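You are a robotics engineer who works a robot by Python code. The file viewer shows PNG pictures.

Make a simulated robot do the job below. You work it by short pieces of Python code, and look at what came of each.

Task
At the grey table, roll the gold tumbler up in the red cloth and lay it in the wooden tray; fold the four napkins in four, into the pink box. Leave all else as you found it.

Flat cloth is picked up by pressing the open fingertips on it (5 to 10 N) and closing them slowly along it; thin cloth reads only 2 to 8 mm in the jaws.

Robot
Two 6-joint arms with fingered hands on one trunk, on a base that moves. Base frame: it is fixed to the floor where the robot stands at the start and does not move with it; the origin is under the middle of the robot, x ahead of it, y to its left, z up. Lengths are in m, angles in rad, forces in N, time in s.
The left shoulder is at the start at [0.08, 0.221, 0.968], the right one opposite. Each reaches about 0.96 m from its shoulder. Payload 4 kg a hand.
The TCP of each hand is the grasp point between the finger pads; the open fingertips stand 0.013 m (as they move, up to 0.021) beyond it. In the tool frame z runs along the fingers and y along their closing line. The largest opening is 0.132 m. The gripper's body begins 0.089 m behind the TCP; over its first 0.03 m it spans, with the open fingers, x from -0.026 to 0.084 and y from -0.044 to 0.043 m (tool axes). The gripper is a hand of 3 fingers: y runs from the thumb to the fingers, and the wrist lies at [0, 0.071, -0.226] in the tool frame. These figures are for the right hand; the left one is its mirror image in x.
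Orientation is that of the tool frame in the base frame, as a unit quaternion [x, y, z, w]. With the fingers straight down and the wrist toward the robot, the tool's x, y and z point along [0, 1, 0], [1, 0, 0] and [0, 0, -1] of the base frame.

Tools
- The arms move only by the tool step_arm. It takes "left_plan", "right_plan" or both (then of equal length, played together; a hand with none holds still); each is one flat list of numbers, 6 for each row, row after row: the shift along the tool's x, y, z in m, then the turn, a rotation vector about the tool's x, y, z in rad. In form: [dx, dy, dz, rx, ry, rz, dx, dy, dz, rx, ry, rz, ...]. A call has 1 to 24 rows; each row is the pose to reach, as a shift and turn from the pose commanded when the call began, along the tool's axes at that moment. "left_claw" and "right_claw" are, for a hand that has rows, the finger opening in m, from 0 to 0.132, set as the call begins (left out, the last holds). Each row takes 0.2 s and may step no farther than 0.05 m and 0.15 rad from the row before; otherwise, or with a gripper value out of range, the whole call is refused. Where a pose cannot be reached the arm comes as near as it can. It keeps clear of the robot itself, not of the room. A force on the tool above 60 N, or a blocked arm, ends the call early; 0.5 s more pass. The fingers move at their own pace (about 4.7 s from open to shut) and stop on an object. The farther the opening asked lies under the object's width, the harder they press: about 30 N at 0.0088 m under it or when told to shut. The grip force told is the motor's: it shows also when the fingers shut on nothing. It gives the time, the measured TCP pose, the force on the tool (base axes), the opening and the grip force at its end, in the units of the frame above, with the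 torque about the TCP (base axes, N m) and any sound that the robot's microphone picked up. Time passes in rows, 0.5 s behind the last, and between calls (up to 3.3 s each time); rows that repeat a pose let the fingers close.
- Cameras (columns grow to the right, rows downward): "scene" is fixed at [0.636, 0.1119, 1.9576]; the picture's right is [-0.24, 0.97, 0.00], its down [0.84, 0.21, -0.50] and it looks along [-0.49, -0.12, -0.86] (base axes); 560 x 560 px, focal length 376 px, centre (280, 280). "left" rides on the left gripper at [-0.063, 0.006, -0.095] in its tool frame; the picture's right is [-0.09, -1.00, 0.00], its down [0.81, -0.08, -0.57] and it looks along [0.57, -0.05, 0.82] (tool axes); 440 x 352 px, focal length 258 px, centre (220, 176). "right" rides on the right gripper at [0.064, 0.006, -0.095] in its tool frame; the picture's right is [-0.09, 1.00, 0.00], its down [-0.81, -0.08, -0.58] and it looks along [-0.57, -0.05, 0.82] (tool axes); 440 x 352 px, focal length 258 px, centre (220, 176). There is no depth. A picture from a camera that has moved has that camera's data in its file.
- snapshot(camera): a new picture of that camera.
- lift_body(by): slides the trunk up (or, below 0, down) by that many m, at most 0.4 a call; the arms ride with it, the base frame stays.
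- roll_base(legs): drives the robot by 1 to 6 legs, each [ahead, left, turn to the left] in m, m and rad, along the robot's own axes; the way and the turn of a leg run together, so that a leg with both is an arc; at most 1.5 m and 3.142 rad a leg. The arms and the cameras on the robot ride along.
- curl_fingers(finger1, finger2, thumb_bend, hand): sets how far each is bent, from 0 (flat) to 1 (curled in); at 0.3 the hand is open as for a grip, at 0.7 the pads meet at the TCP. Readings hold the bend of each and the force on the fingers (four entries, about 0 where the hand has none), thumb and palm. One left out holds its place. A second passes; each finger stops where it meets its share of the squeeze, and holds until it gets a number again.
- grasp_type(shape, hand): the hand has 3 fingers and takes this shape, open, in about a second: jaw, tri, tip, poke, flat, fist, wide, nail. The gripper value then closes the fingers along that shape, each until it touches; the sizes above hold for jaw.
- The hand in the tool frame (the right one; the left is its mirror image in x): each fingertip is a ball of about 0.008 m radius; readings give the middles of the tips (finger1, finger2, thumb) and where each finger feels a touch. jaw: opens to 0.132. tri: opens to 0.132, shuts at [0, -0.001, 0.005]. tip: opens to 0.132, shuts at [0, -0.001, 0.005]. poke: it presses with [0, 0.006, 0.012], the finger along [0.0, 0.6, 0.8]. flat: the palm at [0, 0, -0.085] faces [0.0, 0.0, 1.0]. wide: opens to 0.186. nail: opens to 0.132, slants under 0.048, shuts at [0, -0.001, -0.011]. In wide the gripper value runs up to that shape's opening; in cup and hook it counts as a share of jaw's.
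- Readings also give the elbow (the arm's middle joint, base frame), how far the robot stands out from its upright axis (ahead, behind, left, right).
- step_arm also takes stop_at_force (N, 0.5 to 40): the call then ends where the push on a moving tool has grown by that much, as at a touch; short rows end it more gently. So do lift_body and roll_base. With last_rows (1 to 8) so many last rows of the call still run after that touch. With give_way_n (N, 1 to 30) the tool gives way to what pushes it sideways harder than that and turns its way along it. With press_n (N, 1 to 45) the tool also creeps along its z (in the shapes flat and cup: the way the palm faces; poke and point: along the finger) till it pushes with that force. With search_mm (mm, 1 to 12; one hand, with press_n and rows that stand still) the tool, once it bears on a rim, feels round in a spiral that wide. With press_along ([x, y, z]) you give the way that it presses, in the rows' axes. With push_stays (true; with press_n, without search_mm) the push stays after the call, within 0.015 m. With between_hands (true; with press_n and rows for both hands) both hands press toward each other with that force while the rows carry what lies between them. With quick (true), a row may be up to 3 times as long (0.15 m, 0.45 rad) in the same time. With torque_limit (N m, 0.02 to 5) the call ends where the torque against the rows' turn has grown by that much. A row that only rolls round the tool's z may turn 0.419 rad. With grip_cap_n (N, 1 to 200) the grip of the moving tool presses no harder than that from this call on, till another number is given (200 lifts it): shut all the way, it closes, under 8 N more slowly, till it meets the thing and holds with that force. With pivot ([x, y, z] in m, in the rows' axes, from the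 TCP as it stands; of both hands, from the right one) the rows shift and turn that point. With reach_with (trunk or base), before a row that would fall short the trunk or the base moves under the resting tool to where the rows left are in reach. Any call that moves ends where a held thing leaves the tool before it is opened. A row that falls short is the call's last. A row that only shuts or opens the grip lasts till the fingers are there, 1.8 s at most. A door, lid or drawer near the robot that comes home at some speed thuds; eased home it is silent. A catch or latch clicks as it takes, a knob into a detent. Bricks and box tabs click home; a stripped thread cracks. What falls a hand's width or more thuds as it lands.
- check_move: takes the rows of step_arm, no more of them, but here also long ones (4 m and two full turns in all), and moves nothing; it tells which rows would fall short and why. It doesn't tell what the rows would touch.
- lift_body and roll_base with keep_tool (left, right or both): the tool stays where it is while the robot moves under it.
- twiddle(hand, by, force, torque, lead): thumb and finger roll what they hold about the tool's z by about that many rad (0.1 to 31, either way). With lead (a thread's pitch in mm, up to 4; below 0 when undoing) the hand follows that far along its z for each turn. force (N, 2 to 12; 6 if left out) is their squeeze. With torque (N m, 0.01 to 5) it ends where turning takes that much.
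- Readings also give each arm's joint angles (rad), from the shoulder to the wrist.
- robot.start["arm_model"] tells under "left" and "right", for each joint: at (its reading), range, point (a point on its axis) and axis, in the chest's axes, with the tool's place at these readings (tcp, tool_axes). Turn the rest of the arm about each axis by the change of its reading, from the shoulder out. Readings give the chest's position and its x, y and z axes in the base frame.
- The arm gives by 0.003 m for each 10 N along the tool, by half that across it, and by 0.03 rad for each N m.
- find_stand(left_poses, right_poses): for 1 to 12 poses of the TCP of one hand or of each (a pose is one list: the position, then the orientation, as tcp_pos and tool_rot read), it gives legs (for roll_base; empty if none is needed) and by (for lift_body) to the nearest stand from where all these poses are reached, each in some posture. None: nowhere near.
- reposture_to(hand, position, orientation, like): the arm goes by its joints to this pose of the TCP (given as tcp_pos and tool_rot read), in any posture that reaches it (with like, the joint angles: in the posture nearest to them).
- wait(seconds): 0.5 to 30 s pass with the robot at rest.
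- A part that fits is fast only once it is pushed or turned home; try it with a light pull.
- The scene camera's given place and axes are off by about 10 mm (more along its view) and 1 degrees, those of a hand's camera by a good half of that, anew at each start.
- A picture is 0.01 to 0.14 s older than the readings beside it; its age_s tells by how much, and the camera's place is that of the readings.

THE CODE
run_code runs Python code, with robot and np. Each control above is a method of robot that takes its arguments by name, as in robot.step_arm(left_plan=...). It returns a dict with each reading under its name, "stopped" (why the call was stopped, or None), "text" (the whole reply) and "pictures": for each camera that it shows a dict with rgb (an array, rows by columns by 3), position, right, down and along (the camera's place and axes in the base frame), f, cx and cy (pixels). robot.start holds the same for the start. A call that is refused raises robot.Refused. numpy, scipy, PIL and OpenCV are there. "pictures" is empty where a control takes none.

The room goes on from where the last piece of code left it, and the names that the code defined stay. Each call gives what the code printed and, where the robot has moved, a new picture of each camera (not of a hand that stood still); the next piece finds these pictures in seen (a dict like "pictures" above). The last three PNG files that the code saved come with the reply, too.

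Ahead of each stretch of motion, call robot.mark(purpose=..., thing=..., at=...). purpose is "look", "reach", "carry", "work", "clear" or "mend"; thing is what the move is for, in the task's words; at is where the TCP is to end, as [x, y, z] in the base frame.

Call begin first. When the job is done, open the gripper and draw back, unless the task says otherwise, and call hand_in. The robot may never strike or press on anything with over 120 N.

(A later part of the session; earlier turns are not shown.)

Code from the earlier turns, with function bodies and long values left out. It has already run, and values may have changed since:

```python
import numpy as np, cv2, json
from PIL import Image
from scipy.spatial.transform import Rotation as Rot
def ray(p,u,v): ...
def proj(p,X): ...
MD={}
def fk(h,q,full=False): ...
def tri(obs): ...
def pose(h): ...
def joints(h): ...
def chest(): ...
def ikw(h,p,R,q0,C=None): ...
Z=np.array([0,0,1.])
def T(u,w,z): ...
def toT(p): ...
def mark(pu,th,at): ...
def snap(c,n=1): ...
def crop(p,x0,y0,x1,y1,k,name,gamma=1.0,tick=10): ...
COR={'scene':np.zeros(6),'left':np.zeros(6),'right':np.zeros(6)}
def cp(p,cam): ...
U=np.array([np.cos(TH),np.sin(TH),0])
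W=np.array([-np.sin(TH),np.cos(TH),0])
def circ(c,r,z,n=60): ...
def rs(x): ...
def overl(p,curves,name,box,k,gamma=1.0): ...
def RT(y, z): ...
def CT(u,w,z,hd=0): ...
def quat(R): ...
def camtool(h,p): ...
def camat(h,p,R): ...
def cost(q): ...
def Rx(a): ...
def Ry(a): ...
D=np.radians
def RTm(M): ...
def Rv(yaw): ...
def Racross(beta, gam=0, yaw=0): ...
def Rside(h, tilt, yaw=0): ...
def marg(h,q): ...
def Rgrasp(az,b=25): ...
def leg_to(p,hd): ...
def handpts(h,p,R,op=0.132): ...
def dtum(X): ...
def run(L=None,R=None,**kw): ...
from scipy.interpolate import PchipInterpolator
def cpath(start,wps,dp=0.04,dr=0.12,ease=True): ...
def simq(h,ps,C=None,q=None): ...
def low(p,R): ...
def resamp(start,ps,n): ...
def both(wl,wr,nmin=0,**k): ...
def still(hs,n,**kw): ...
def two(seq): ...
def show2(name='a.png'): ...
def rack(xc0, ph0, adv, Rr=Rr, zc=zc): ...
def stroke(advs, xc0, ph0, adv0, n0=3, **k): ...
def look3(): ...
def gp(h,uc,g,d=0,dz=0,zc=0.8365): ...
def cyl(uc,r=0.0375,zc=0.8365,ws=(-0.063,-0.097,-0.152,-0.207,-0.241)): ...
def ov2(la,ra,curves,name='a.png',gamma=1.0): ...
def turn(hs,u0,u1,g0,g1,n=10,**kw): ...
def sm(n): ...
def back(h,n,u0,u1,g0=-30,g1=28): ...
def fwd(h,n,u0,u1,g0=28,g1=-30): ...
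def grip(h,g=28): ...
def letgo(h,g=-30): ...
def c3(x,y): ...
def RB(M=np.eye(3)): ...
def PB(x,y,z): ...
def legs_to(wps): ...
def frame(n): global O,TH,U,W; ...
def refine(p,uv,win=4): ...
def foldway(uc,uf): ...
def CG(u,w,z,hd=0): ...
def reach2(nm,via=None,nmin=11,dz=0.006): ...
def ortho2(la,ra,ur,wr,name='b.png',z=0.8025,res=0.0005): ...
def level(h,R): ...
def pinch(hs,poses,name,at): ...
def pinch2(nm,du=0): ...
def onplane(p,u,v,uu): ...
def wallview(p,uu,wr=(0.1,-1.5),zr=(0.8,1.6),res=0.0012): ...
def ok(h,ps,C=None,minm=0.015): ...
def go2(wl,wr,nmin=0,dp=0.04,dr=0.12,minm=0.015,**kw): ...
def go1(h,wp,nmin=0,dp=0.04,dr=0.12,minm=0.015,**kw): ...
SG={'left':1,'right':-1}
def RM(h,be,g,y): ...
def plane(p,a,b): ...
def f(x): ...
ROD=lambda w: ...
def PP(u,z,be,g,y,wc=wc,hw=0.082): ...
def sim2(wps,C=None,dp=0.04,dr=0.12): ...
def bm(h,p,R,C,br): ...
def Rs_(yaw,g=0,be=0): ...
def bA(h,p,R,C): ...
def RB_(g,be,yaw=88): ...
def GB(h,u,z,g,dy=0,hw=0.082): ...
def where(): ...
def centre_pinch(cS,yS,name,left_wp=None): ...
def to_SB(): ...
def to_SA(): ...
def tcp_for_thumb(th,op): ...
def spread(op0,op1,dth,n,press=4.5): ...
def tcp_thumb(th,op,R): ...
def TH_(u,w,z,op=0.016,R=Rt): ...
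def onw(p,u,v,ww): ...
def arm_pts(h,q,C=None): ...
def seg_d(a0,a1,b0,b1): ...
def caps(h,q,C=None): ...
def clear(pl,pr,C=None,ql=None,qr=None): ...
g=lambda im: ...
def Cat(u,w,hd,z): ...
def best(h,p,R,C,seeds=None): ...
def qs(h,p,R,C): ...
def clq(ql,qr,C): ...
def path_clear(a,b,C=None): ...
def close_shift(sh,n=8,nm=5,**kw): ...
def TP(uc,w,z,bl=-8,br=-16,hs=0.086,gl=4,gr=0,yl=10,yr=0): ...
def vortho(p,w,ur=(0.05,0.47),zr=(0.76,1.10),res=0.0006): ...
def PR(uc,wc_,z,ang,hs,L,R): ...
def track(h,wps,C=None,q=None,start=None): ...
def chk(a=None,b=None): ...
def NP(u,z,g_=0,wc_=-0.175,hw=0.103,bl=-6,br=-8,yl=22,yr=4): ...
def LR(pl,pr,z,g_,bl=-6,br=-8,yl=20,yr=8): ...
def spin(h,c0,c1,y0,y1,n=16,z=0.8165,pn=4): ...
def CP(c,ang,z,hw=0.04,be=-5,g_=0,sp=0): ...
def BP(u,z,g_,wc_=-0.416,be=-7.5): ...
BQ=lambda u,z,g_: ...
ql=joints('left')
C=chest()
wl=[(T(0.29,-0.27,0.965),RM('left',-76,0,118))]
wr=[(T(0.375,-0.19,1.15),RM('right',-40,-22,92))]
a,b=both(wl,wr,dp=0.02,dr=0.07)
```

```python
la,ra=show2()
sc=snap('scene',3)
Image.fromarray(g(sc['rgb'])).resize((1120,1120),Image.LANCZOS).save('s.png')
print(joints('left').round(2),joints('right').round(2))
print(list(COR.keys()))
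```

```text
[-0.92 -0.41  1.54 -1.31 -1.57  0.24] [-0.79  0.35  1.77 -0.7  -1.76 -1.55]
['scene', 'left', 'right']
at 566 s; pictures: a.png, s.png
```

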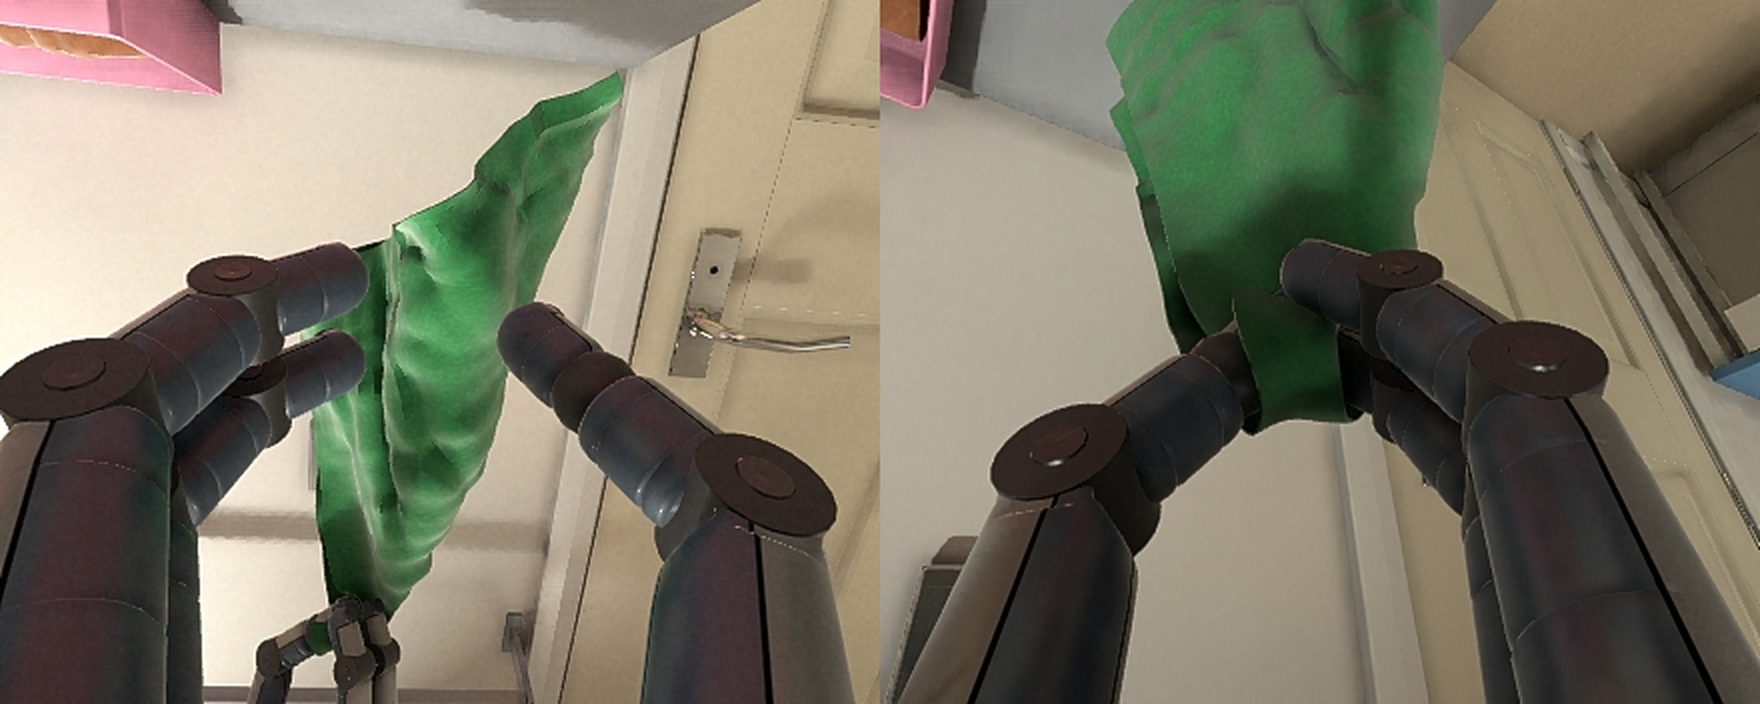

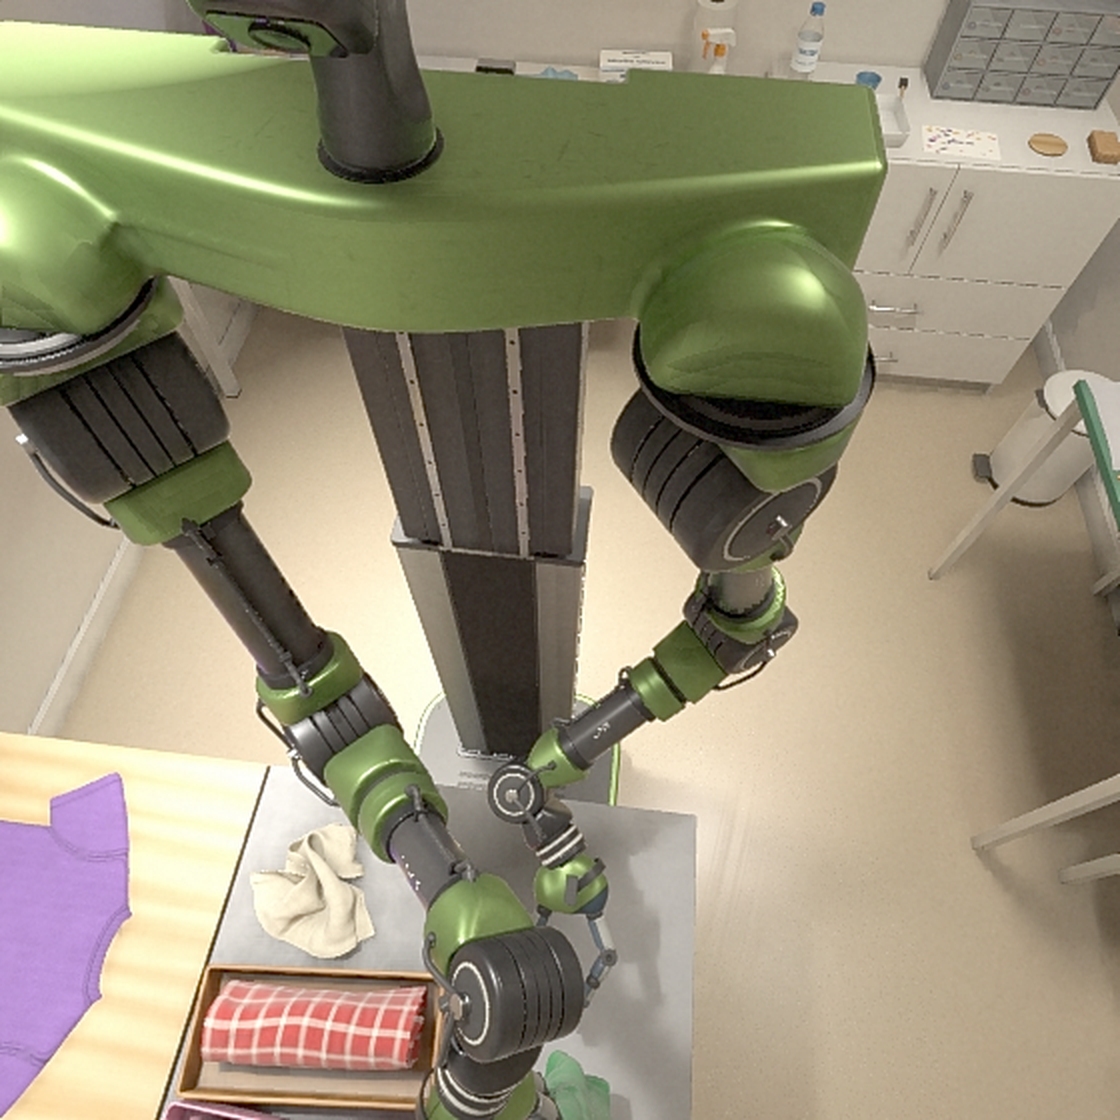

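```python
la=cp(snap('left',4),'left'); ra=cp(snap('right',4),'right')
crop(la,130,20,330,330,4,'a.png',gamma=0.7)
crop(ra,90,0,300,220,5,'b.png',gamma=0.7)
for o in [[(la,197.5,113.5),(ra,114,21)],[(la,197.5,113.5),(ra,116,53)]]:
    X,e=tri(o); print(toT(X).round(3),e)
print(toT(la['position']),toT(ra['position']))
```

```text
[ 0.46  -0.216  0.934] [[-25.0, -3.4], [28.3, 15.3]]
[ 0.493 -0.211  0.936] [[-18.2, -3.2], [20.9, 10.5]]
[ 0.1462 -0.1805  0.9105] [ 0.2978 -0.2568  1.2123]
at 566 s; pictures: a.png, b.png
```

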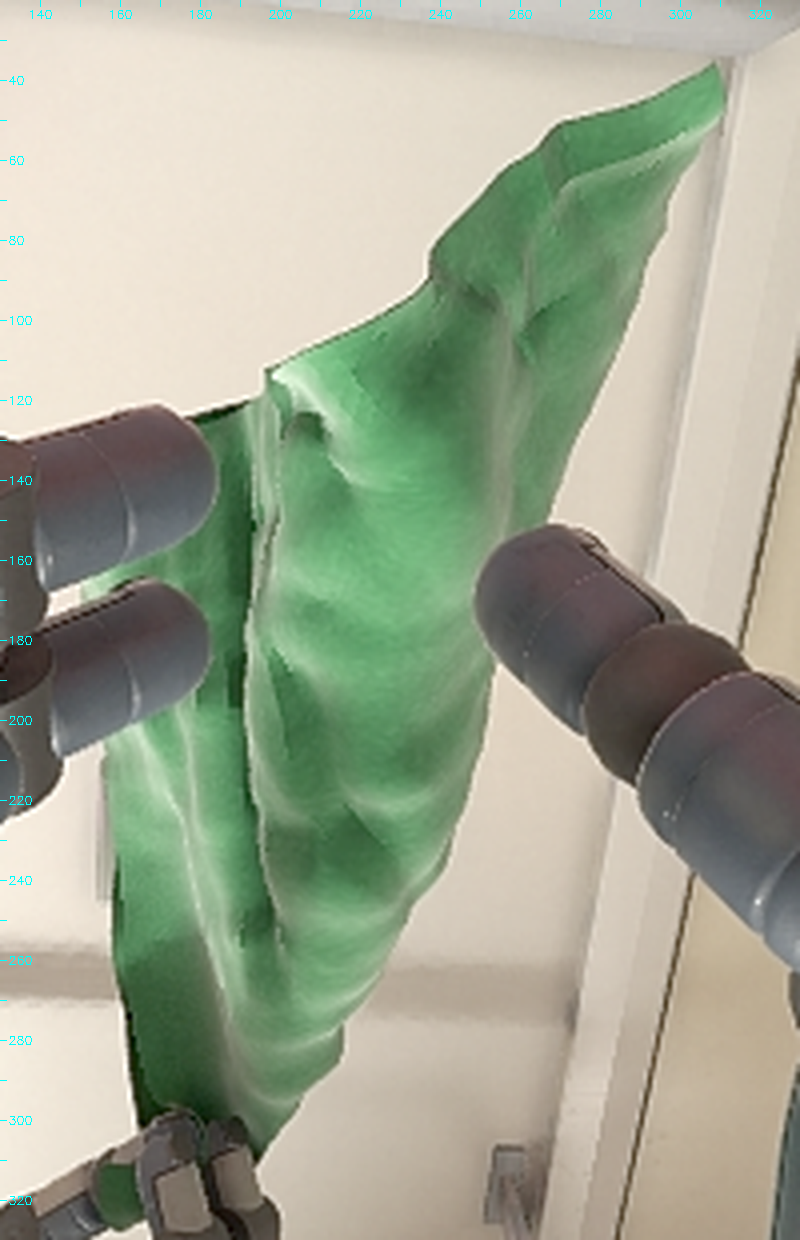

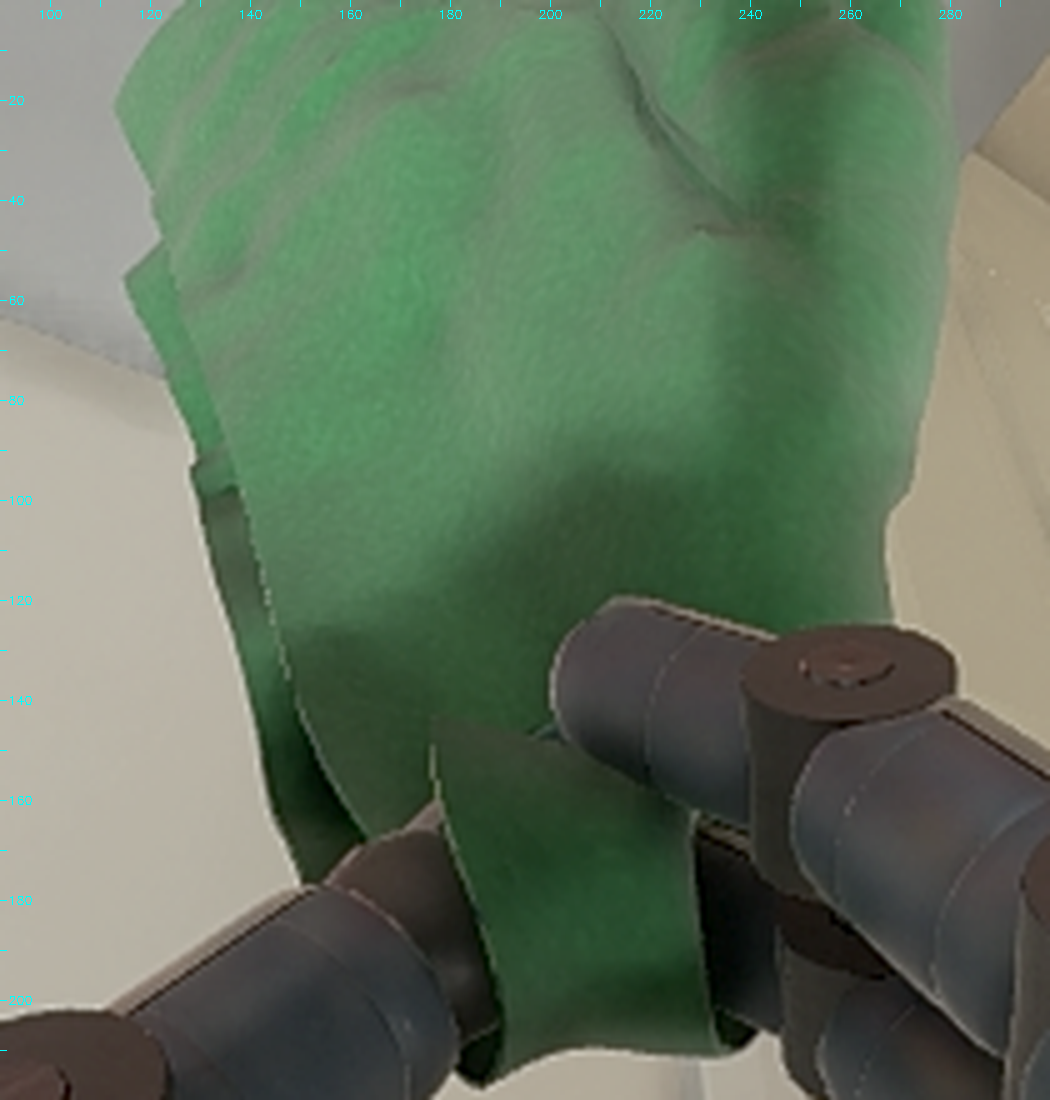

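```python
for uu in [0.28,0.30,0.32,0.34,0.36,0.38,0.40,0.42,0.44]:
    P=onplane(la,197.5,113.5,uu); print('L corner',P.round(3),proj(ra,T(*P))[0].round(0), '| bottom',onplane(la,309,36,uu).round(3))
for px in [(114,21),(116,53)]:
    o,d=ray(ra,*px)
    for z in [1.02,1.0,0.98,0.96,0.94,0.92]:
        X=o+d*(z-o[2])/d[2]; print(px,toT(X).round(3),proj(la,X)[0].round(0))
im=np.array(Image.fromarray(g(la['rgb'])[::-1,::-1]).resize((1320,1056),Image.LANCZOS)); Image.fromarray(im).save('a.png')
sc=cp(snap('scene',4),'scene'); crop(sc,200,420,360,560,6,'b.png',gamma=0.9)
```

```text
L corner [ 0.28  -0.183  0.921] [ 280. -177.] | bottom [ 0.28  -0.133  0.881]
L corner [ 0.3   -0.183  0.923] [ 261. -138.] | bottom [ 0.3   -0.126  0.877]
L corner [ 0.32  -0.184  0.925] [ 244. -104.] | bottom [ 0.32  -0.118  0.873]
L corner [ 0.34  -0.184  0.926] [229. -74.] | bottom [ 0.34  -0.111  0.868]
L corner [ 0.36  -0.184  0.928] [216. -48.] | bottom [ 0.36  -0.104  0.864]
L corner [ 0.38  -0.185  0.929] [204. -24.] | bottom [ 0.38  -0.097  0.859]
L corner [ 0.4   -0.185  0.931] [194.  -3.] | bottom [ 0.4   -0.09   0.855]
L corner [ 0.42  -0.186  0.933] [184.  16.] | bottom [ 0.42  -0.083  0.851]
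L corner [ 0.44  -0.186  0.934] [176.  34.] | bottom [ 0.44  -0.075  0.846]
(114, 21) [ 0.409 -0.249  1.02 ] [134. 192.]
(114, 21) [ 0.421 -0.248  1.   ] [137. 172.]
(114, 21) [ 0.432 -0.247  0.98 ] [140. 151.]
(114, 21) [ 0.444 -0.246  0.96 ] [143. 132.]
(114, 21) [ 0.455 -0.245  0.94 ] [146. 113.]
(114, 21) [ 0.467 -0.244  0.92 ] [149.  95.]
(116, 53) [ 0.433 -0.241  1.02 ] [145. 185.]
(116, 53) [ 0.447 -0.24   1.   ] [149. 166.]
(116, 53) [ 0.461 -0.238  0.98 ] [153. 147.]
(116, 53) [ 0.475 -0.236  0.96 ] [156. 129.]
(116, 53) [ 0.489 -0.235  0.94 ] [160. 112.]
(116, 53) [ 0.503 -0.233  0.92 ] [163.  95.]
at 566 s; pictures: a.png, b.png
```

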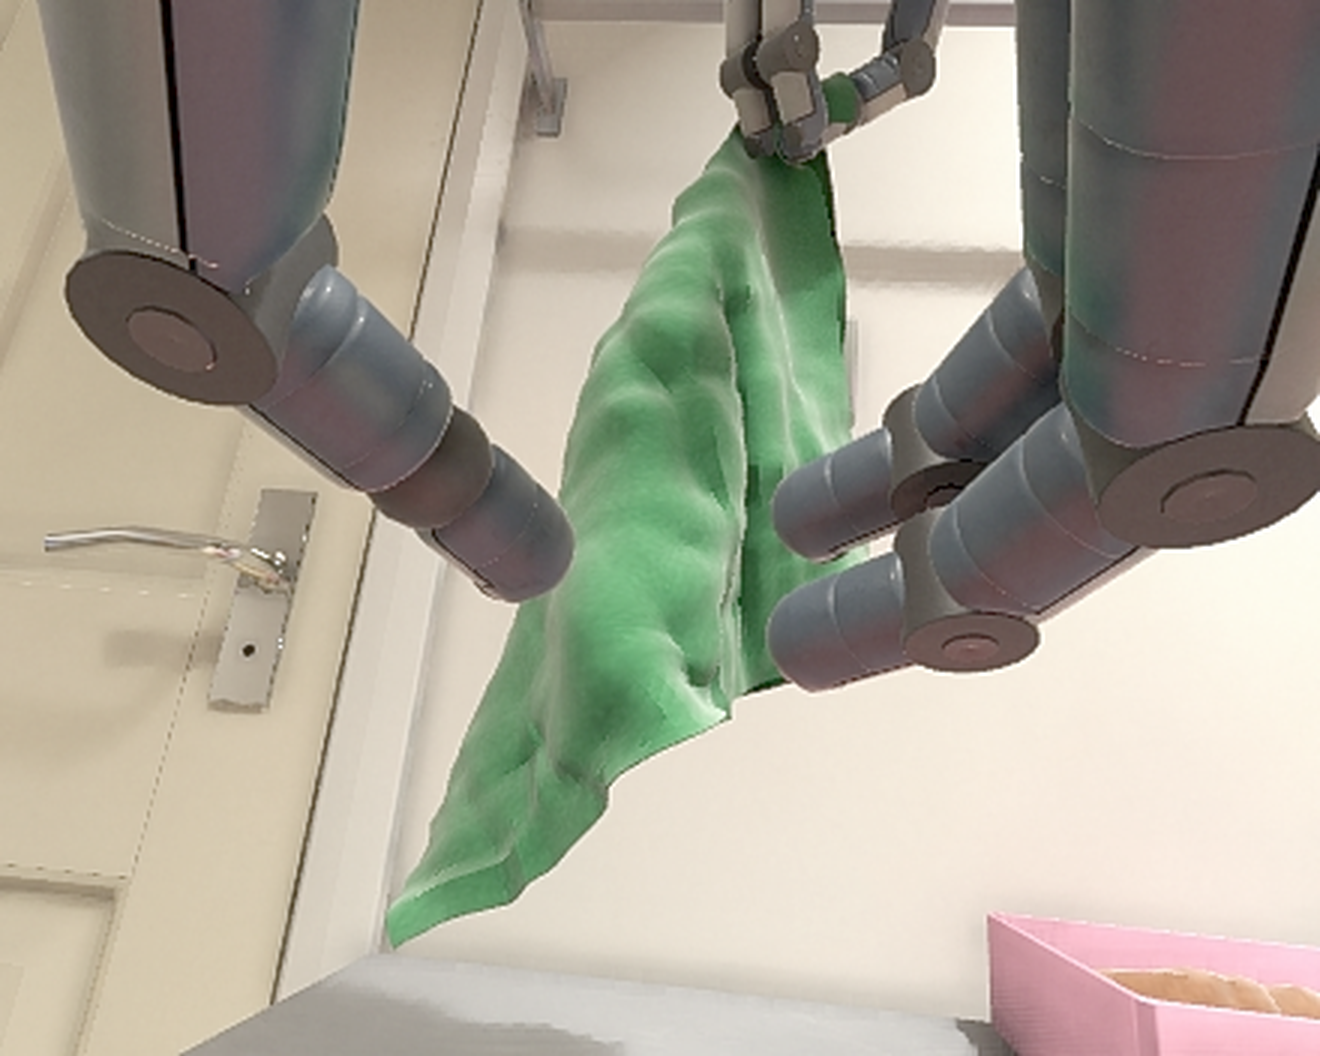

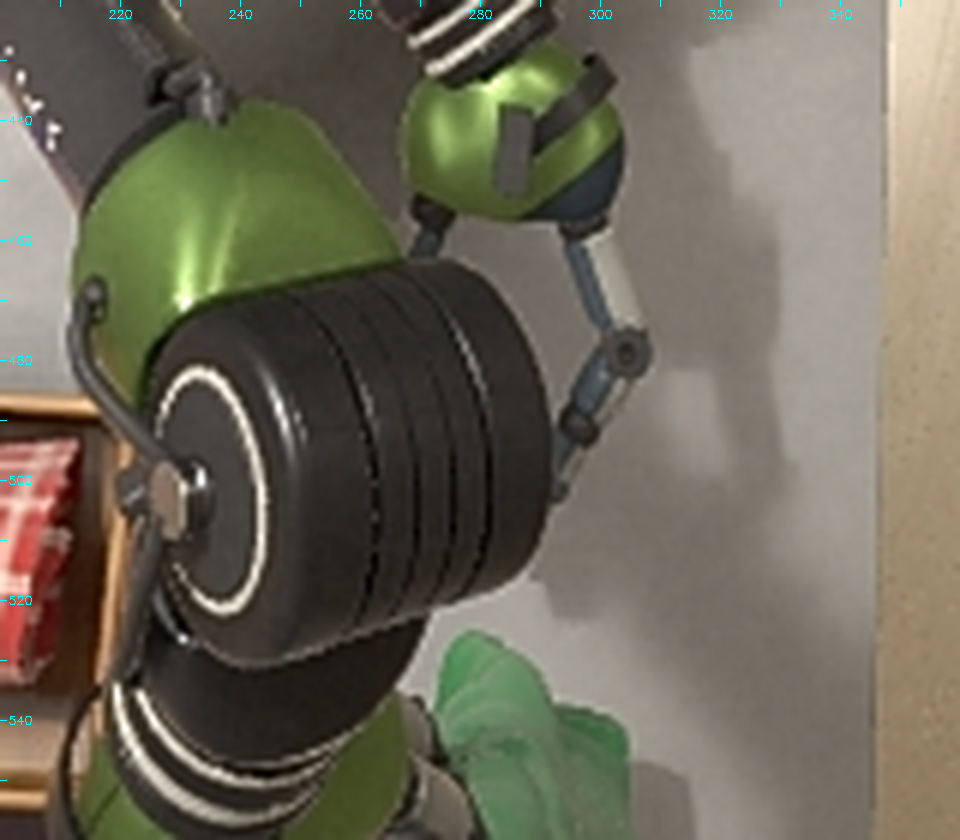

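```python
print(MD['right']['lo'],MD['right']['hi'])
p0,R0=pose('right')
def swing(zv):
    # minimal rotation taking -Z to zv
    a=np.array([0,0,-1.]); ax=np.cross(a,zv); s=np.linalg.norm(ax)
    return np.eye(3) if s<1e-9 else Rot.from_rotvec(ax/s*np.arctan2(s,a@zv)).as_matrix()
def SW(h,y,tilt,az):
    zv=-np.cos(D(tilt))*Z+np.sin(D(tilt))*(np.cos(D(az))*U+np.sin(D(az))*W)
    return swing(zv)@RM(h,0,0,y)
def unSW(h,R):
    zv=R[:,2]; tilt=np.degrees(np.arccos(-zv[2])); az=np.degrees(np.arctan2(zv@W,zv@U))
    Rt=swing(zv).T@R; rv=Rot.from_matrix(Rt@RM(h,0,0,0).T).as_rotvec()
    return round(SG[h]*np.degrees(rv[2]),1),round(tilt,1),round(az,1)
print(unSW('right',R0),unSW('right',RM('right',-40,-22,92)))
C=chest()
for pos in [(0.375,-0.19,1.15),(0.42,-0.17,1.14)]:
  for y in [90,110,130,150,170]:
    best=[]
    for tilt in [30,40,50,60,70]:
        for az in [-20,0,20,40,60]:
            q=joints('right').copy(); q[5]+=D(y-52)
            q,e=ikw('right',T(*pos),SW('right',y,tilt,az),q,C)
            if e<1e-3 and marg('right',q)>0.03: best.append((tilt,az,round(float(marg('right',q)),2)))
    print(pos,y,best[:8])
```

```text
[-1.8675 -1.1519  0.0349 -2.8623 -2.0071 -3.002 ] [1.8675 2.1642 2.5656 2.8623 2.0071 3.002 ]
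(np.float64(52.6), np.float64(24.1), np.float64(46.9)) (np.float64(100.1), np.float64(44.7), np.float64(22.1))
(0.375, -0.19, 1.15) 90 [(40, 20, 0.06), (40, 40, 0.1), (40, 60, 0.07), (50, 0, 0.04), (50, 20, 0.18), (50, 40, 0.27), (50, 60, 0.25), (60, 0, 0.11)]
(0.375, -0.19, 1.15) 110 [(50, 20, 0.07), (50, 40, 0.14), (50, 60, 0.1), (60, 0, 0.03), (60, 20, 0.23), (60, 40, 0.35), (60, 60, 0.3), (70, 0, 0.12)]
(0.375, -0.19, 1.15) 130 [(50, 40, 0.07), (60, 20, 0.19), (60, 40, 0.28), (60, 60, 0.21), (70, 0, 0.12), (70, 20, 0.38), (70, 40, 0.52), (70, 60, 0.42)]
(0.375, -0.19, 1.15) 150 [(50, 40, 0.06), (60, 0, 0.03), (60, 20, 0.21), (60, 40, 0.28), (60, 60, 0.18), (70, 0, 0.17), (70, 20, 0.43), (70, 40, 0.52)]
(0.375, -0.19, 1.15) 170 [(50, 20, 0.1), (50, 40, 0.13), (50, 60, 0.05), (60, 0, 0.13), (60, 20, 0.3), (60, 40, 0.33), (60, 60, 0.21), (70, 0, 0.29)]
(0.42, -0.17, 1.14) 90 [(30, 20, 0.04), (30, 40, 0.06), (30, 60, 0.04), (40, 0, 0.06), (40, 20, 0.15), (40, 40, 0.19), (40, 60, 0.17), (50, 0, 0.13)]
(0.42, -0.17, 1.14) 110 [(40, 40, 0.06), (50, 0, 0.03), (50, 20, 0.16), (50, 40, 0.22), (50, 60, 0.19), (60, 0, 0.12), (60, 20, 0.31), (60, 40, 0.42)]
(0.42, -0.17, 1.14) 130 [(50, 20, 0.1), (50, 40, 0.15), (50, 60, 0.1), (60, 0, 0.1), (60, 20, 0.27), (60, 40, 0.35), (60, 60, 0.28), (70, 0, 0.21)]
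(0.42, -0.17, 1.14) 150 [(50, 20, 0.11), (50, 40, 0.14), (50, 60, 0.08), (60, 0, 0.13), (60, 20, 0.29), (60, 40, 0.34), (60, 60, 0.24), (70, 0, 0.27)]
(0.42, -0.17, 1.14) 170 [(40, 40, 0.04), (50, 0, 0.08), (50, 20, 0.18), (50, 40, 0.2), (50, 60, 0.12), (60, -20, 0.03), (60, 0, 0.22), (60, 20, 0.37)]
at 566 s; pictures: none, as the robot has not moved
```

```python
for pos in [(0.36,-0.26,1.16),(0.33,-0.26,1.16),(0.40,-0.22,1.16)]:
  for y in [-20,-35,-50,-65,-80]:
    best=[]
    for tilt in [15,25,35,45,55]:
        for az in [-80,-60,-40,-20,0,20,40,60,80]:
            q=joints('right').copy(); q[5]=-2.8
            q,e=ikw('right',T(*pos),SW('right',y,tilt,az),q,C)
            if e<1e-3 and marg('right',q)>0.03: best.append((tilt,az,round(float(marg('right',q)),2)))
    print(pos,y,best[:7])
print()
for pos in [(0.40,-0.17,0.97),(0.36,-0.16,0.97),(0.43,-0.13,0.97)]:
  for y in [-15,0,15,30,45]:
    best=[]
    for be in [-40,-50,-60,-70,-80]:
        for g_ in [0,15,30]:
            q=joints('left').copy()
            q,e=ikw('left',T(*pos),RM('left',be,g_,y),q,C)
            if e<1e-3 and marg('left',q)>0.03: best.append((be,g_,round(float(marg('left',q)),2)))
    print(pos,y,best)
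```

```text
(0.36, -0.26, 1.16) -20 [(15, -60, 0.04), (15, -40, 0.07), (15, -20, 0.1), (15, 0, 0.12), (15, 20, 0.14), (15, 40, 0.14), (15, 60, 0.14)]
(0.36, -0.26, 1.16) -35 [(45, 0, 0.08), (55, -20, 0.11), (55, 0, 0.35), (55, 20, 0.42)]
(0.36, -0.26, 1.16) -50 []
(0.36, -0.26, 1.16) -65 []
(0.36, -0.26, 1.16) -80 []
(0.33, -0.26, 1.16) -20 [(15, -80, 0.04), (15, -60, 0.06), (15, -40, 0.09), (15, -20, 0.13), (15, 0, 0.15), (15, 20, 0.17), (15, 40, 0.18)]
(0.33, -0.26, 1.16) -35 [(45, 0, 0.15), (45, 20, 0.14), (55, -20, 0.14), (55, 0, 0.41), (55, 20, 0.47)]
(0.33, -0.26, 1.16) -50 []
(0.33, -0.26, 1.16) -65 []
(0.33, -0.26, 1.16) -80 []
(0.4, -0.22, 1.16) -20 [(15, -80, 0.06), (15, -60, 0.08), (15, -40, 0.1), (15, -20, 0.13), (15, 0, 0.15), (15, 20, 0.16), (15, 40, 0.17)]
(0.4, -0.22, 1.16) -35 [(45, 0, 0.09), (45, 20, 0.05), (55, -20, 0.13), (55, 0, 0.35), (55, 20, 0.43)]
(0.4, -0.22, 1.16) -50 []
(0.4, -0.22, 1.16) -65 []
(0.4, -0.22, 1.16) -80 []

(0.4, -0.17, 0.97) -15 [(-40, 0, 0.63), (-40, 15, 0.87), (-50, 0, 0.76), (-50, 15, 0.8), (-60, 0, 0.71), (-70, 0, 0.66)]
(0.4, -0.17, 0.97) 0 [(-40, 0, 0.53), (-40, 15, 0.79), (-50, 0, 0.75), (-50, 15, 1.01), (-60, 0, 0.92), (-70, 0, 0.86)]
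(0.4, -0.17, 0.97) 15 [(-40, 0, 0.35), (-40, 15, 0.58), (-40, 30, 0.94), (-50, 0, 0.63), (-50, 15, 0.95), (-60, 0, 0.91), (-70, 0, 1.11)]
(0.4, -0.17, 0.97) 30 [(-40, 0, 0.42), (-40, 15, 0.39), (-40, 30, 0.88), (-50, 0, 0.18), (-50, 15, 0.69), (-60, 0, 0.79), (-60, 15, 0.97), (-70, 0, 1.04)]
(0.4, -0.17, 0.97) 45 [(-40, 0, 0.81), (-40, 15, 0.83), (-40, 30, 0.88), (-50, 0, 0.86), (-50, 15, 0.88), (-50, 30, 0.83), (-60, 0, 0.18), (-70, 0, 0.93)]
(0.36, -0.16, 0.97) -15 [(-40, 0, 0.63), (-40, 15, 0.84), (-50, 0, 0.7), (-60, 0, 0.65), (-70, 0, 0.59)]
(0.36, -0.16, 0.97) 0 [(-40, 0, 0.55), (-40, 15, 0.81), (-50, 0, 0.75), (-50, 15, 0.99), (-60, 0, 0.85), (-70, 0, 0.8)]
(0.36, -0.16, 0.97) 15 [(-40, 0, 0.38), (-40, 15, 0.64), (-50, 0, 0.66), (-50, 15, 0.94), (-60, 0, 0.92), (-70, 0, 1.04)]
(0.36, -0.16, 0.97) 30 [(-40, 0, 0.34), (-40, 15, 0.25), (-50, 0, 0.44), (-50, 15, 0.81), (-60, 0, 0.84), (-60, 15, 0.87), (-70, 0, 0.95)]
(0.36, -0.16, 0.97) 45 [(-40, 0, 0.72), (-40, 15, 0.74), (-40, 30, 0.78), (-50, 0, 0.77), (-50, 15, 0.78), (-50, 30, 0.72), (-60, 0, 0.4), (-70, 0, 0.83)]
(0.43, -0.13, 0.97) -15 [(-40, 0, 0.65), (-40, 15, 0.85), (-50, 0, 0.73), (-50, 15, 0.76), (-60, 0, 0.69)]
(0.43, -0.13, 0.97) 0 [(-40, 0, 0.57), (-40, 15, 0.82), (-50, 0, 0.77), (-50, 15, 0.99), (-60, 0, 0.88), (-70, 0, 0.77), (-80, 0, 0.23)]
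(0.43, -0.13, 0.97) 15 [(-40, 0, 0.41), (-40, 15, 0.66), (-40, 30, 1.04), (-50, 0, 0.68), (-50, 15, 0.98), (-60, 0, 0.94), (-60, 15, 1.16), (-70, 0, 1.05)]
(0.43, -0.13, 0.97) 30 [(-40, 0, 0.27), (-40, 15, 0.19), (-40, 30, 0.96), (-50, 0, 0.46), (-50, 15, 0.8), (-60, 0, 0.84), (-60, 15, 1.07), (-70, 0, 1.15)]
(0.43, -0.13, 0.97) 45 [(-40, 0, 0.84), (-40, 15, 0.89), (-40, 30, 0.95), (-50, 0, 0.68), (-50, 15, 0.91), (-50, 30, 0.48), (-60, 0, 0.47), (-60, 15, 0.97), (-70, 0, 1.02)]
at 566 s; pictures: none, as the robot has not moved
```

```python
def qtrack(h,ps,C=None):
    q=joints(h); out=[]
    for p,R in ps:
        q,e=ikw(h,p,R,q,C); out.append(np.r_[q,e*1000])
    return np.array(out).round(2)
wr=[(T(0.36,-0.255,1.16),SW('right',-24,18,35))]
for be,yy in [(-62,20),(-68,25),(-62,32)]:
    wl=[(T(0.265,-0.11,0.965),RM('left',-68,0,70)),(T(0.33,-0.065,0.99),RM('left',be,0,42)),(T(0.39,-0.075,1.0),RM('left',be,0,yy))]
    a,b=both(wl,wr,dp=0.03,dr=0.09)
    print(be,yy); print(qtrack('left',a)[::2]); ok('right',b); print(path_clear(a,b).min()); chk(a,b)
```

```text
-62 20
[[  -0.79   -0.48    1.61   -1.39   -1.38    0.2     0.  ]
 [  -0.4    -0.58    1.71   -1.59   -0.88    0.12    0.  ]
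 [   0.12   -0.61    1.77   -2.     -0.26    0.25    0.  ]
 [   0.85   -0.47    1.22   -2.86   -0.72    3.    720.87]
 [   1.07    2.16    0.03   -2.86   -2.01    3.   1326.29]
 [   1.15    2.16    0.03   -2.86   -2.01    3.   1311.77]
 [   1.07    2.16    0.03   -2.86   -2.01    3.   1298.02]
 [   0.96    2.16    0.03   -2.86   -2.01    3.   1285.73]]
right n 16 err 0.0000 margin 0.08 maxdq 0.10 qend [-0.64  0.13  2.06 -0.16 -1.19 -2.92]
0.165
left hand would fall short: row 6, 7, 8, 9, 10, 11, 12, 13, 14, 15, 16 (row 6: the arm can't take that pose from this posture; short by 0.004 m and 0.017 rad; another posture of the arm reaches the last pose; with reach_with the robot looks for a place from which the rows are in reach)
left fingertips at the last pose, as now bent (base frame): [[0.717, 0.224, 0.986], [0.722, 0.214, 1.007], [0.761, 0.241, 0.997]]
right fingertips at the last pose, as now bent (base frame): [[0.734, 0.041, 1.152], [0.72, 0.061, 1.153], [0.733, 0.054, 1.157]]
-68 25
[[  -0.8    -0.47    1.6    -1.38   -1.39    0.2     0.  ]
 [  -0.46   -0.58    1.7    -1.56   -0.95    0.13    0.  ]
 [   0.03   -0.61    1.76   -1.89   -0.37    0.19    0.  ]
 [   1.      2.16    0.03   -2.86   -2.01    3.   1349.36]
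 [   1.19    2.16    0.03   -2.86   -2.01    3.   1324.26]
 [   1.17    2.16    0.03   -2.86   -2.01    3.   1307.7 ]
 [   1.07    2.16    0.03   -2.86   -2.01    3.   1294.69]
 [   0.94    2.16    0.03   -2.86   -2.01    3.   1284.25]]
right n 16 err 0.0000 margin 0.08 maxdq 0.10 qend [-0.64  0.13  2.06 -0.16 -1.19 -2.92]
0.164
left hand would fall short: row 7, 8, 9, 10, 11, 12, 13, 14, 15, 16 (row 7: the arm can't take that pose from this posture; short by 0.012 m and 0.07 rad; another posture of the arm reaches the last pose; with reach_with the robot looks for a place from which the rows are in reach)
left fingertips at the last pose, as now bent (base frame): [[0.718, 0.221, 0.986], [0.723, 0.214, 1.008], [0.76, 0.243, 0.997]]
right fingertips at the last pose, as now bent (base frame): [[0.734, 0.041, 1.152], [0.72, 0.061, 1.153], [0.733, 0.054, 1.157]]
-62 32
[[  -0.81   -0.47    1.6    -1.38   -1.41    0.2     0.  ]
 [  -0.5    -0.57    1.69   -1.53   -1.      0.14    0.  ]
 [  -0.06   -0.61    1.75   -1.79   -0.48    0.14    0.01]
 [   0.32   -0.59    1.78   -2.86   -0.07    1.4   121.49]
 [   1.17    2.16    0.03   -2.86   -2.01    3.   1336.38]
 [   1.25    2.16    0.03   -2.86   -2.01    3.   1321.91]
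 [   1.19    2.16    0.03   -2.86   -2.01    3.   1311.41]
 [   1.05    2.16    0.03   -2.86   -2.01    3.   1304.92]]
right n 16 err 0.0000 margin 0.08 maxdq 0.10 qend [-0.64  0.13  2.06 -0.16 -1.19 -2.92]
0.163
left hand would fall short: row 7, 8, 9, 10, 11, 12, 13, 14, 15, 16 (row 7: the arm can't take that pose from this posture; short by 0.004 m and 0.017 rad; another posture of the arm reaches the last pose; with reach_with the robot looks for a place from which the rows are in reach)
left fingertips at the last pose, as now bent (base frame): [[0.719, 0.22, 0.986], [0.726, 0.211, 1.007], [0.759, 0.246, 0.997]]
right fingertips at the last pose, as now bent (base frame): [[0.734, 0.041, 1.152], [0.72, 0.061, 1.153], [0.733, 0.054, 1.157]]
at 566 s; pictures: scene
```

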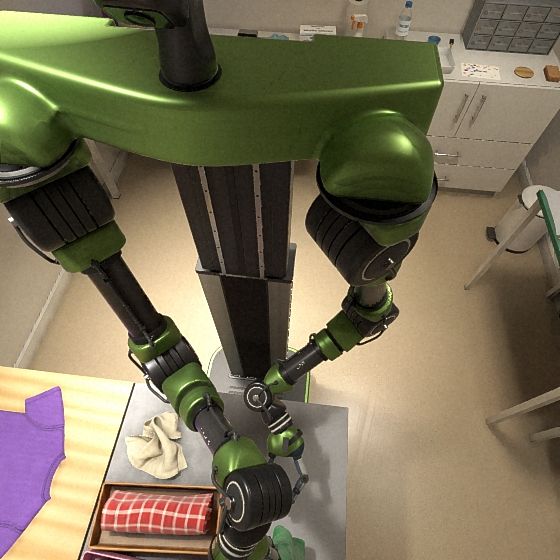

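```python
def fkw(h,q,C=None):
    c,A=C or chest(); o=fk(h,q); return c+A@o[0],A@o[1]
qL=joints('left')
for pos,be,g_,yy in [((0.39,-0.075,1.0),-62,0,20),((0.41,-0.15,0.98),-62,0,20),((0.41,-0.15,0.98),-62,0,5),((0.41,-0.15,0.98),-55,-15,20),((0.41,-0.15,0.98),-55,-15,5),((0.41,-0.15,0.98),-45,-15,20),((0.41,-0.15,0.98),-45,-25,10)]:
    q,e=ikw('left',T(*pos),RM('left',be,g_,yy),np.array([0.5,-0.5,1.7,1.0,-0.8,-2.6]),C); print(pos,be,g_,yy,q.round(2),round(e,4),unSW('left',RM('left',be,g_,yy)))
q,e=ikw('left',T(0.34,-0.072,1.07),RM('left',-8,0,24),np.array([0.5,-0.5,1.7,0,-0.8,-1.6]),C); print(q.round(2),e)
```

```text
(0.39, -0.075, 1.0) -62 0 20 [ 0.56  0.03  1.44  1.2  -1.02 -3.  ] 0.1131 (np.float64(20.0), np.float64(62.0), np.float64(-70.0))
(0.41, -0.15, 0.98) -62 0 20 [ 0.36 -0.    1.42  1.21 -0.81 -3.  ] 0.1051 (np.float64(20.0), np.float64(62.0), np.float64(-70.0))
(0.41, -0.15, 0.98) -62 0 5 [ 0.39  0.17  1.21  1.25 -1.07 -3.  ] 0.1555 (np.float64(5.0), np.float64(62.0), np.float64(-85.0))
(0.41, -0.15, 0.98) -55 -15 20 [ 0.31  0.06  1.45  0.83 -0.97 -2.91] 0.0 (np.float64(27.8), np.float64(56.4), np.float64(-80.3))
(0.41, -0.15, 0.98) -55 -15 5 [ 0.32  0.2   1.27  0.92 -1.16 -3.  ] 0.0445 (np.float64(12.8), np.float64(56.4), np.float64(-95.3))
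(0.41, -0.15, 0.98) -45 -15 20 [ 0.25  0.08  1.51  0.61 -1.03 -2.82] 0.0 (np.float64(26.2), np.float64(46.9), np.float64(-84.5))
(0.41, -0.15, 0.98) -45 -25 10 [ 0.26  0.24  1.31  0.64 -1.24 -2.9 ] 0.0 (np.float64(20.5), np.float64(50.1), np.float64(-102.9))
[ 0.12 -0.08  2.11 -0.09 -1.32 -2.8 ] 7.552468301457279e-07
at 566 s; pictures: none, as the robot has not moved
```

```python
def jpath(h,qs_,n=120):
    Q=np.array([joints(h)]+list(qs_)); t=np.r_[0,np.cumsum(np.abs(np.diff(Q,axis=0)).max(1))]
    f=PchipInterpolator(t,Q); ps=[fkw(h,f(x)) for x in np.linspace(0,t[-1],n)]
    return ps,[f(x) for x in np.linspace(0,t[-1],n)]
def thin(ps,Q,dp=0.035,dr=0.11,dq=0.2):
    d=[0]
    for i in range(1,len(ps)):
        d.append(d[-1]+max(np.linalg.norm(ps[i][0]-ps[i-1][0])/dp,Rot.from_matrix(ps[i][1]@ps[i-1][1].T).magnitude()/dr,np.abs(Q[i]-Q[i-1]).max()/dq))
    n=int(np.ceil(d[-1]+0.5)); st=np.ones(n); st[-1]=0.5
    idx=[int(np.argmin(np.abs(np.array(d)-x))) for x in np.cumsum(st)/st.sum()*d[-1]]
    return [ps[i] for i in idx]
for tw,tl,az in [(28,52,-72),(28,52,-85),(22,45,-85),(20,40,-80),(15,40,-100)]:
    qe,e=ikw('left',T(0.445,-0.10,1.0),SW('left',tw,tl,az),np.array([0.4,-0.1,1.5,0.8,-0.9,-2.7]),C); print(tw,tl,az,qe.round(2),round(e,4))
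qe,e=ikw('left',T(0.445,-0.10,1.0),SW('left',27,48,-82),np.array([0.4,-0.1,1.5,0.8,-0.9,-2.7]),C); print(qe,e)
ps,Q=jpath('left',[qe],400); a=thin(ps,Q); print(len(a))
for p,R in a: print(toT(p).round(3),unSW('left',R))
```

```text
28 52 -72 [ 0.37  0.11  1.46  0.79 -0.93 -2.96] 0.0
28 52 -85 [ 0.37  0.23  1.35  0.72 -1.11 -2.89] 0.0
22 45 -85 [ 0.33  0.21  1.42  0.66 -1.09 -2.96] 0.0
20 40 -80 [ 0.31  0.16  1.5   0.6  -1.03 -2.99] 0.0
15 40 -100 [ 0.3   0.3   1.34  0.58 -1.22 -3.  ] 0.0089
[ 0.3458  0.1898  1.4203  0.6674 -1.0689 -2.8888] 3.652103086322295e-06
25
[ 0.256 -0.172  0.93 ] (np.float64(92.7), np.float64(66.6), np.float64(3.8))
[ 0.256 -0.17   0.912] (np.float64(93.2), np.float64(60.6), np.float64(5.4))
[ 0.255 -0.169  0.896] (np.float64(93.6), np.float64(54.6), np.float64(6.5))
[ 0.254 -0.169  0.88 ] (np.float64(93.9), np.float64(48.7), np.float64(7.1))
[ 0.252 -0.171  0.866] (np.float64(93.9), np.float64(42.6), np.float64(6.9))
[ 0.25  -0.175  0.854] (np.float64(93.6), np.float64(36.7), np.float64(5.6))
[ 0.248 -0.18   0.843] (np.float64(93.1), np.float64(30.8), np.float64(2.4))
[ 0.247 -0.187  0.835] (np.float64(92.3), np.float64(25.6), np.float64(-3.3))
[ 0.247 -0.195  0.829] (np.float64(91.2), np.float64(21.0), np.float64(-13.5))
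[ 0.249 -0.204  0.826] (np.float64(89.6), np.float64(17.9), np.float64(-29.8))
[ 0.252 -0.212  0.827] (np.float64(87.5), np.float64(17.3), np.float64(-49.5))
[ 0.258 -0.22   0.83 ] (np.float64(85.1), np.float64(19.1), np.float64(-66.7))
[ 0.266 -0.227  0.836] (np.float64(82.1), np.float64(22.7), np.float64(-79.1))
[ 0.276 -0.232  0.845] (np.float64(78.6), np.float64(26.8), np.float64(-86.6))
[ 0.289 -0.234  0.857] (np.float64(74.4), np.float64(31.3), np.float64(-91.1))
[ 0.304 -0.233  0.87 ] (np.float64(69.7), np.float64(35.5), np.float64(-93.7))
[ 0.32  -0.229  0.885] (np.float64(64.7), np.float64(39.2), np.float64(-94.9))
[ 0.337 -0.221  0.9  ] (np.float64(59.5), np.float64(42.1), np.float64(-95.1))
[ 0.354 -0.21   0.915] (np.float64(54.2), np.float64(44.5), np.float64(-94.8))
[ 0.371 -0.195  0.931] (np.float64(48.8), np.float64(46.2), np.float64(-93.8))
[ 0.389 -0.178  0.947] (np.float64(43.3), np.float64(47.4), np.float64(-92.1))
[ 0.406 -0.158  0.962] (np.float64(38.3), np.float64(48.0), np.float64(-90.0))
[ 0.422 -0.136  0.978] (np.float64(33.4), np.float64(48.2), np.float64(-87.2))
[ 0.438 -0.113  0.992] (np.float64(29.1), np.float64(48.1), np.float64(-83.9))
[ 0.445 -0.1    1.   ] (np.float64(27.0), np.float64(48.0), np.float64(-82.0))
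at 566 s; pictures: none, as the robot has not moved
```

```python
wl=[(T(0.245,-0.125,0.965),SW('left',88,46,0)),(T(0.285,-0.085,0.975),SW('left',74,24,-45)),(T(0.365,-0.07,0.99),SW('left',48,38,-88)),(T(0.445,-0.095,1.0),SW('left',27,48,-82))]
wr=[(T(0.37,-0.22,1.155),SW('right',32,23,43)),(T(0.36,-0.255,1.16),SW('right',-26,22,22))]
a,b=both(wl,wr,dp=0.035,dr=0.125)
print(len(a)); print(qtrack('left',a)); ok('right',b); print(path_clear(a,b).min()); t=chk(a,b)
```

```text
17
[[-0.83 -0.48  1.69 -1.26 -1.49  0.05  0.  ]
 [-0.73 -0.52  1.81 -1.19 -1.41 -0.15  0.  ]
 [-0.61 -0.54  1.9  -1.11 -1.35 -0.37  0.  ]
 [-0.47 -0.55  1.97 -1.02 -1.27 -0.61  0.  ]
 [-0.29 -0.54  2.03 -0.88 -1.15 -0.89  0.  ]
 [-0.13 -0.5   2.05 -0.71 -1.1  -1.19  0.  ]
 [-0.01 -0.43  2.06 -0.54 -1.12 -1.47  0.  ]
 [ 0.07 -0.34  2.03 -0.41 -1.2  -1.7   0.  ]
 [ 0.15 -0.28  2.   -0.27 -1.22 -1.9   0.  ]
 [ 0.23 -0.21  1.95 -0.12 -1.23 -2.09  0.  ]
 [ 0.29 -0.13  1.88  0.02 -1.25 -2.25  0.  ]
 [ 0.33 -0.03  1.78  0.14 -1.29 -2.39  0.  ]
 [ 0.35  0.06  1.67  0.25 -1.32 -2.5   0.  ]
 [ 0.36  0.09  1.62  0.36 -1.25 -2.6   0.  ]
 [ 0.37  0.12  1.55  0.48 -1.18 -2.71  0.  ]
 [ 0.36  0.17  1.46  0.61 -1.11 -2.83  0.  ]
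 [ 0.36  0.19  1.41  0.67 -1.07 -2.9   0.  ]]
right n 17 err 0.0000 margin 0.06 maxdq 0.10 qend [-0.68  0.09  2.08 -0.24 -1.11 -2.94]
0.107
every row is in reach
left fingertips at the last pose, as now bent (base frame): [[0.77, 0.213, 0.993], [0.782, 0.2, 1.009], [0.816, 0.228, 0.99]]
right fingertips at the last pose, as now bent (base frame): [[0.735, 0.041, 1.153], [0.721, 0.06, 1.152], [0.734, 0.054, 1.157]]
at 566 s; pictures: scene
```

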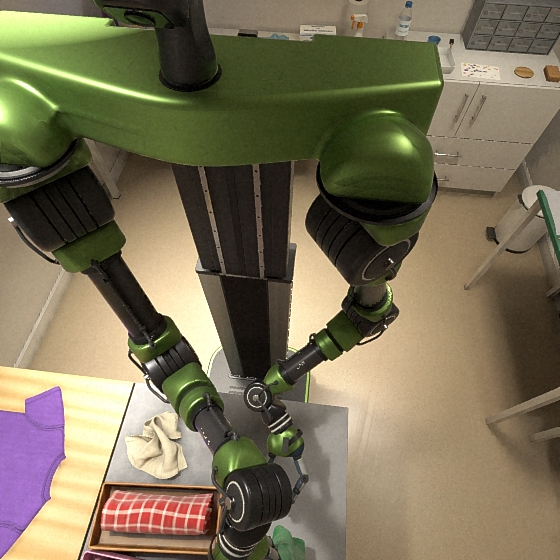

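```python
mark('reach','green napkin',T(0.42,-0.17,0.98))
r=run(L=a,R=b,left_claw=0.055)
la,ra=show2()
Image.fromarray(np.array(Image.fromarray(g(la['rgb'])[::-1,::-1]).resize((1320,1056),Image.LANCZOS))).save('b.png')
```

```text
t 570.3 stopped None base [0.2316, -0.0822, 0.108] chest [0.2365, -0.0809, 1.5529] {}
  left [0.7951, 0.2214, 0.998] [0.806, -0.428, 0.276, 0.301] F [-0.9, 1.6, 0.0] open 0.054 grip 0.1 q [0.36, 0.19, 0.0, 1.421, 0.674, -1.079, -2.896]
  right [0.7302, 0.052, 1.1598] [0.859, -0.475, 0.101, -0.163] F [0.0, -0.4, -1.1] open 0.0 grip 9.7 q [-0.686, 0.082, 0.0, 2.084, -0.25, -1.107, -2.93]
at 571 s; pictures: scene, right, left, a.png, b.png
```

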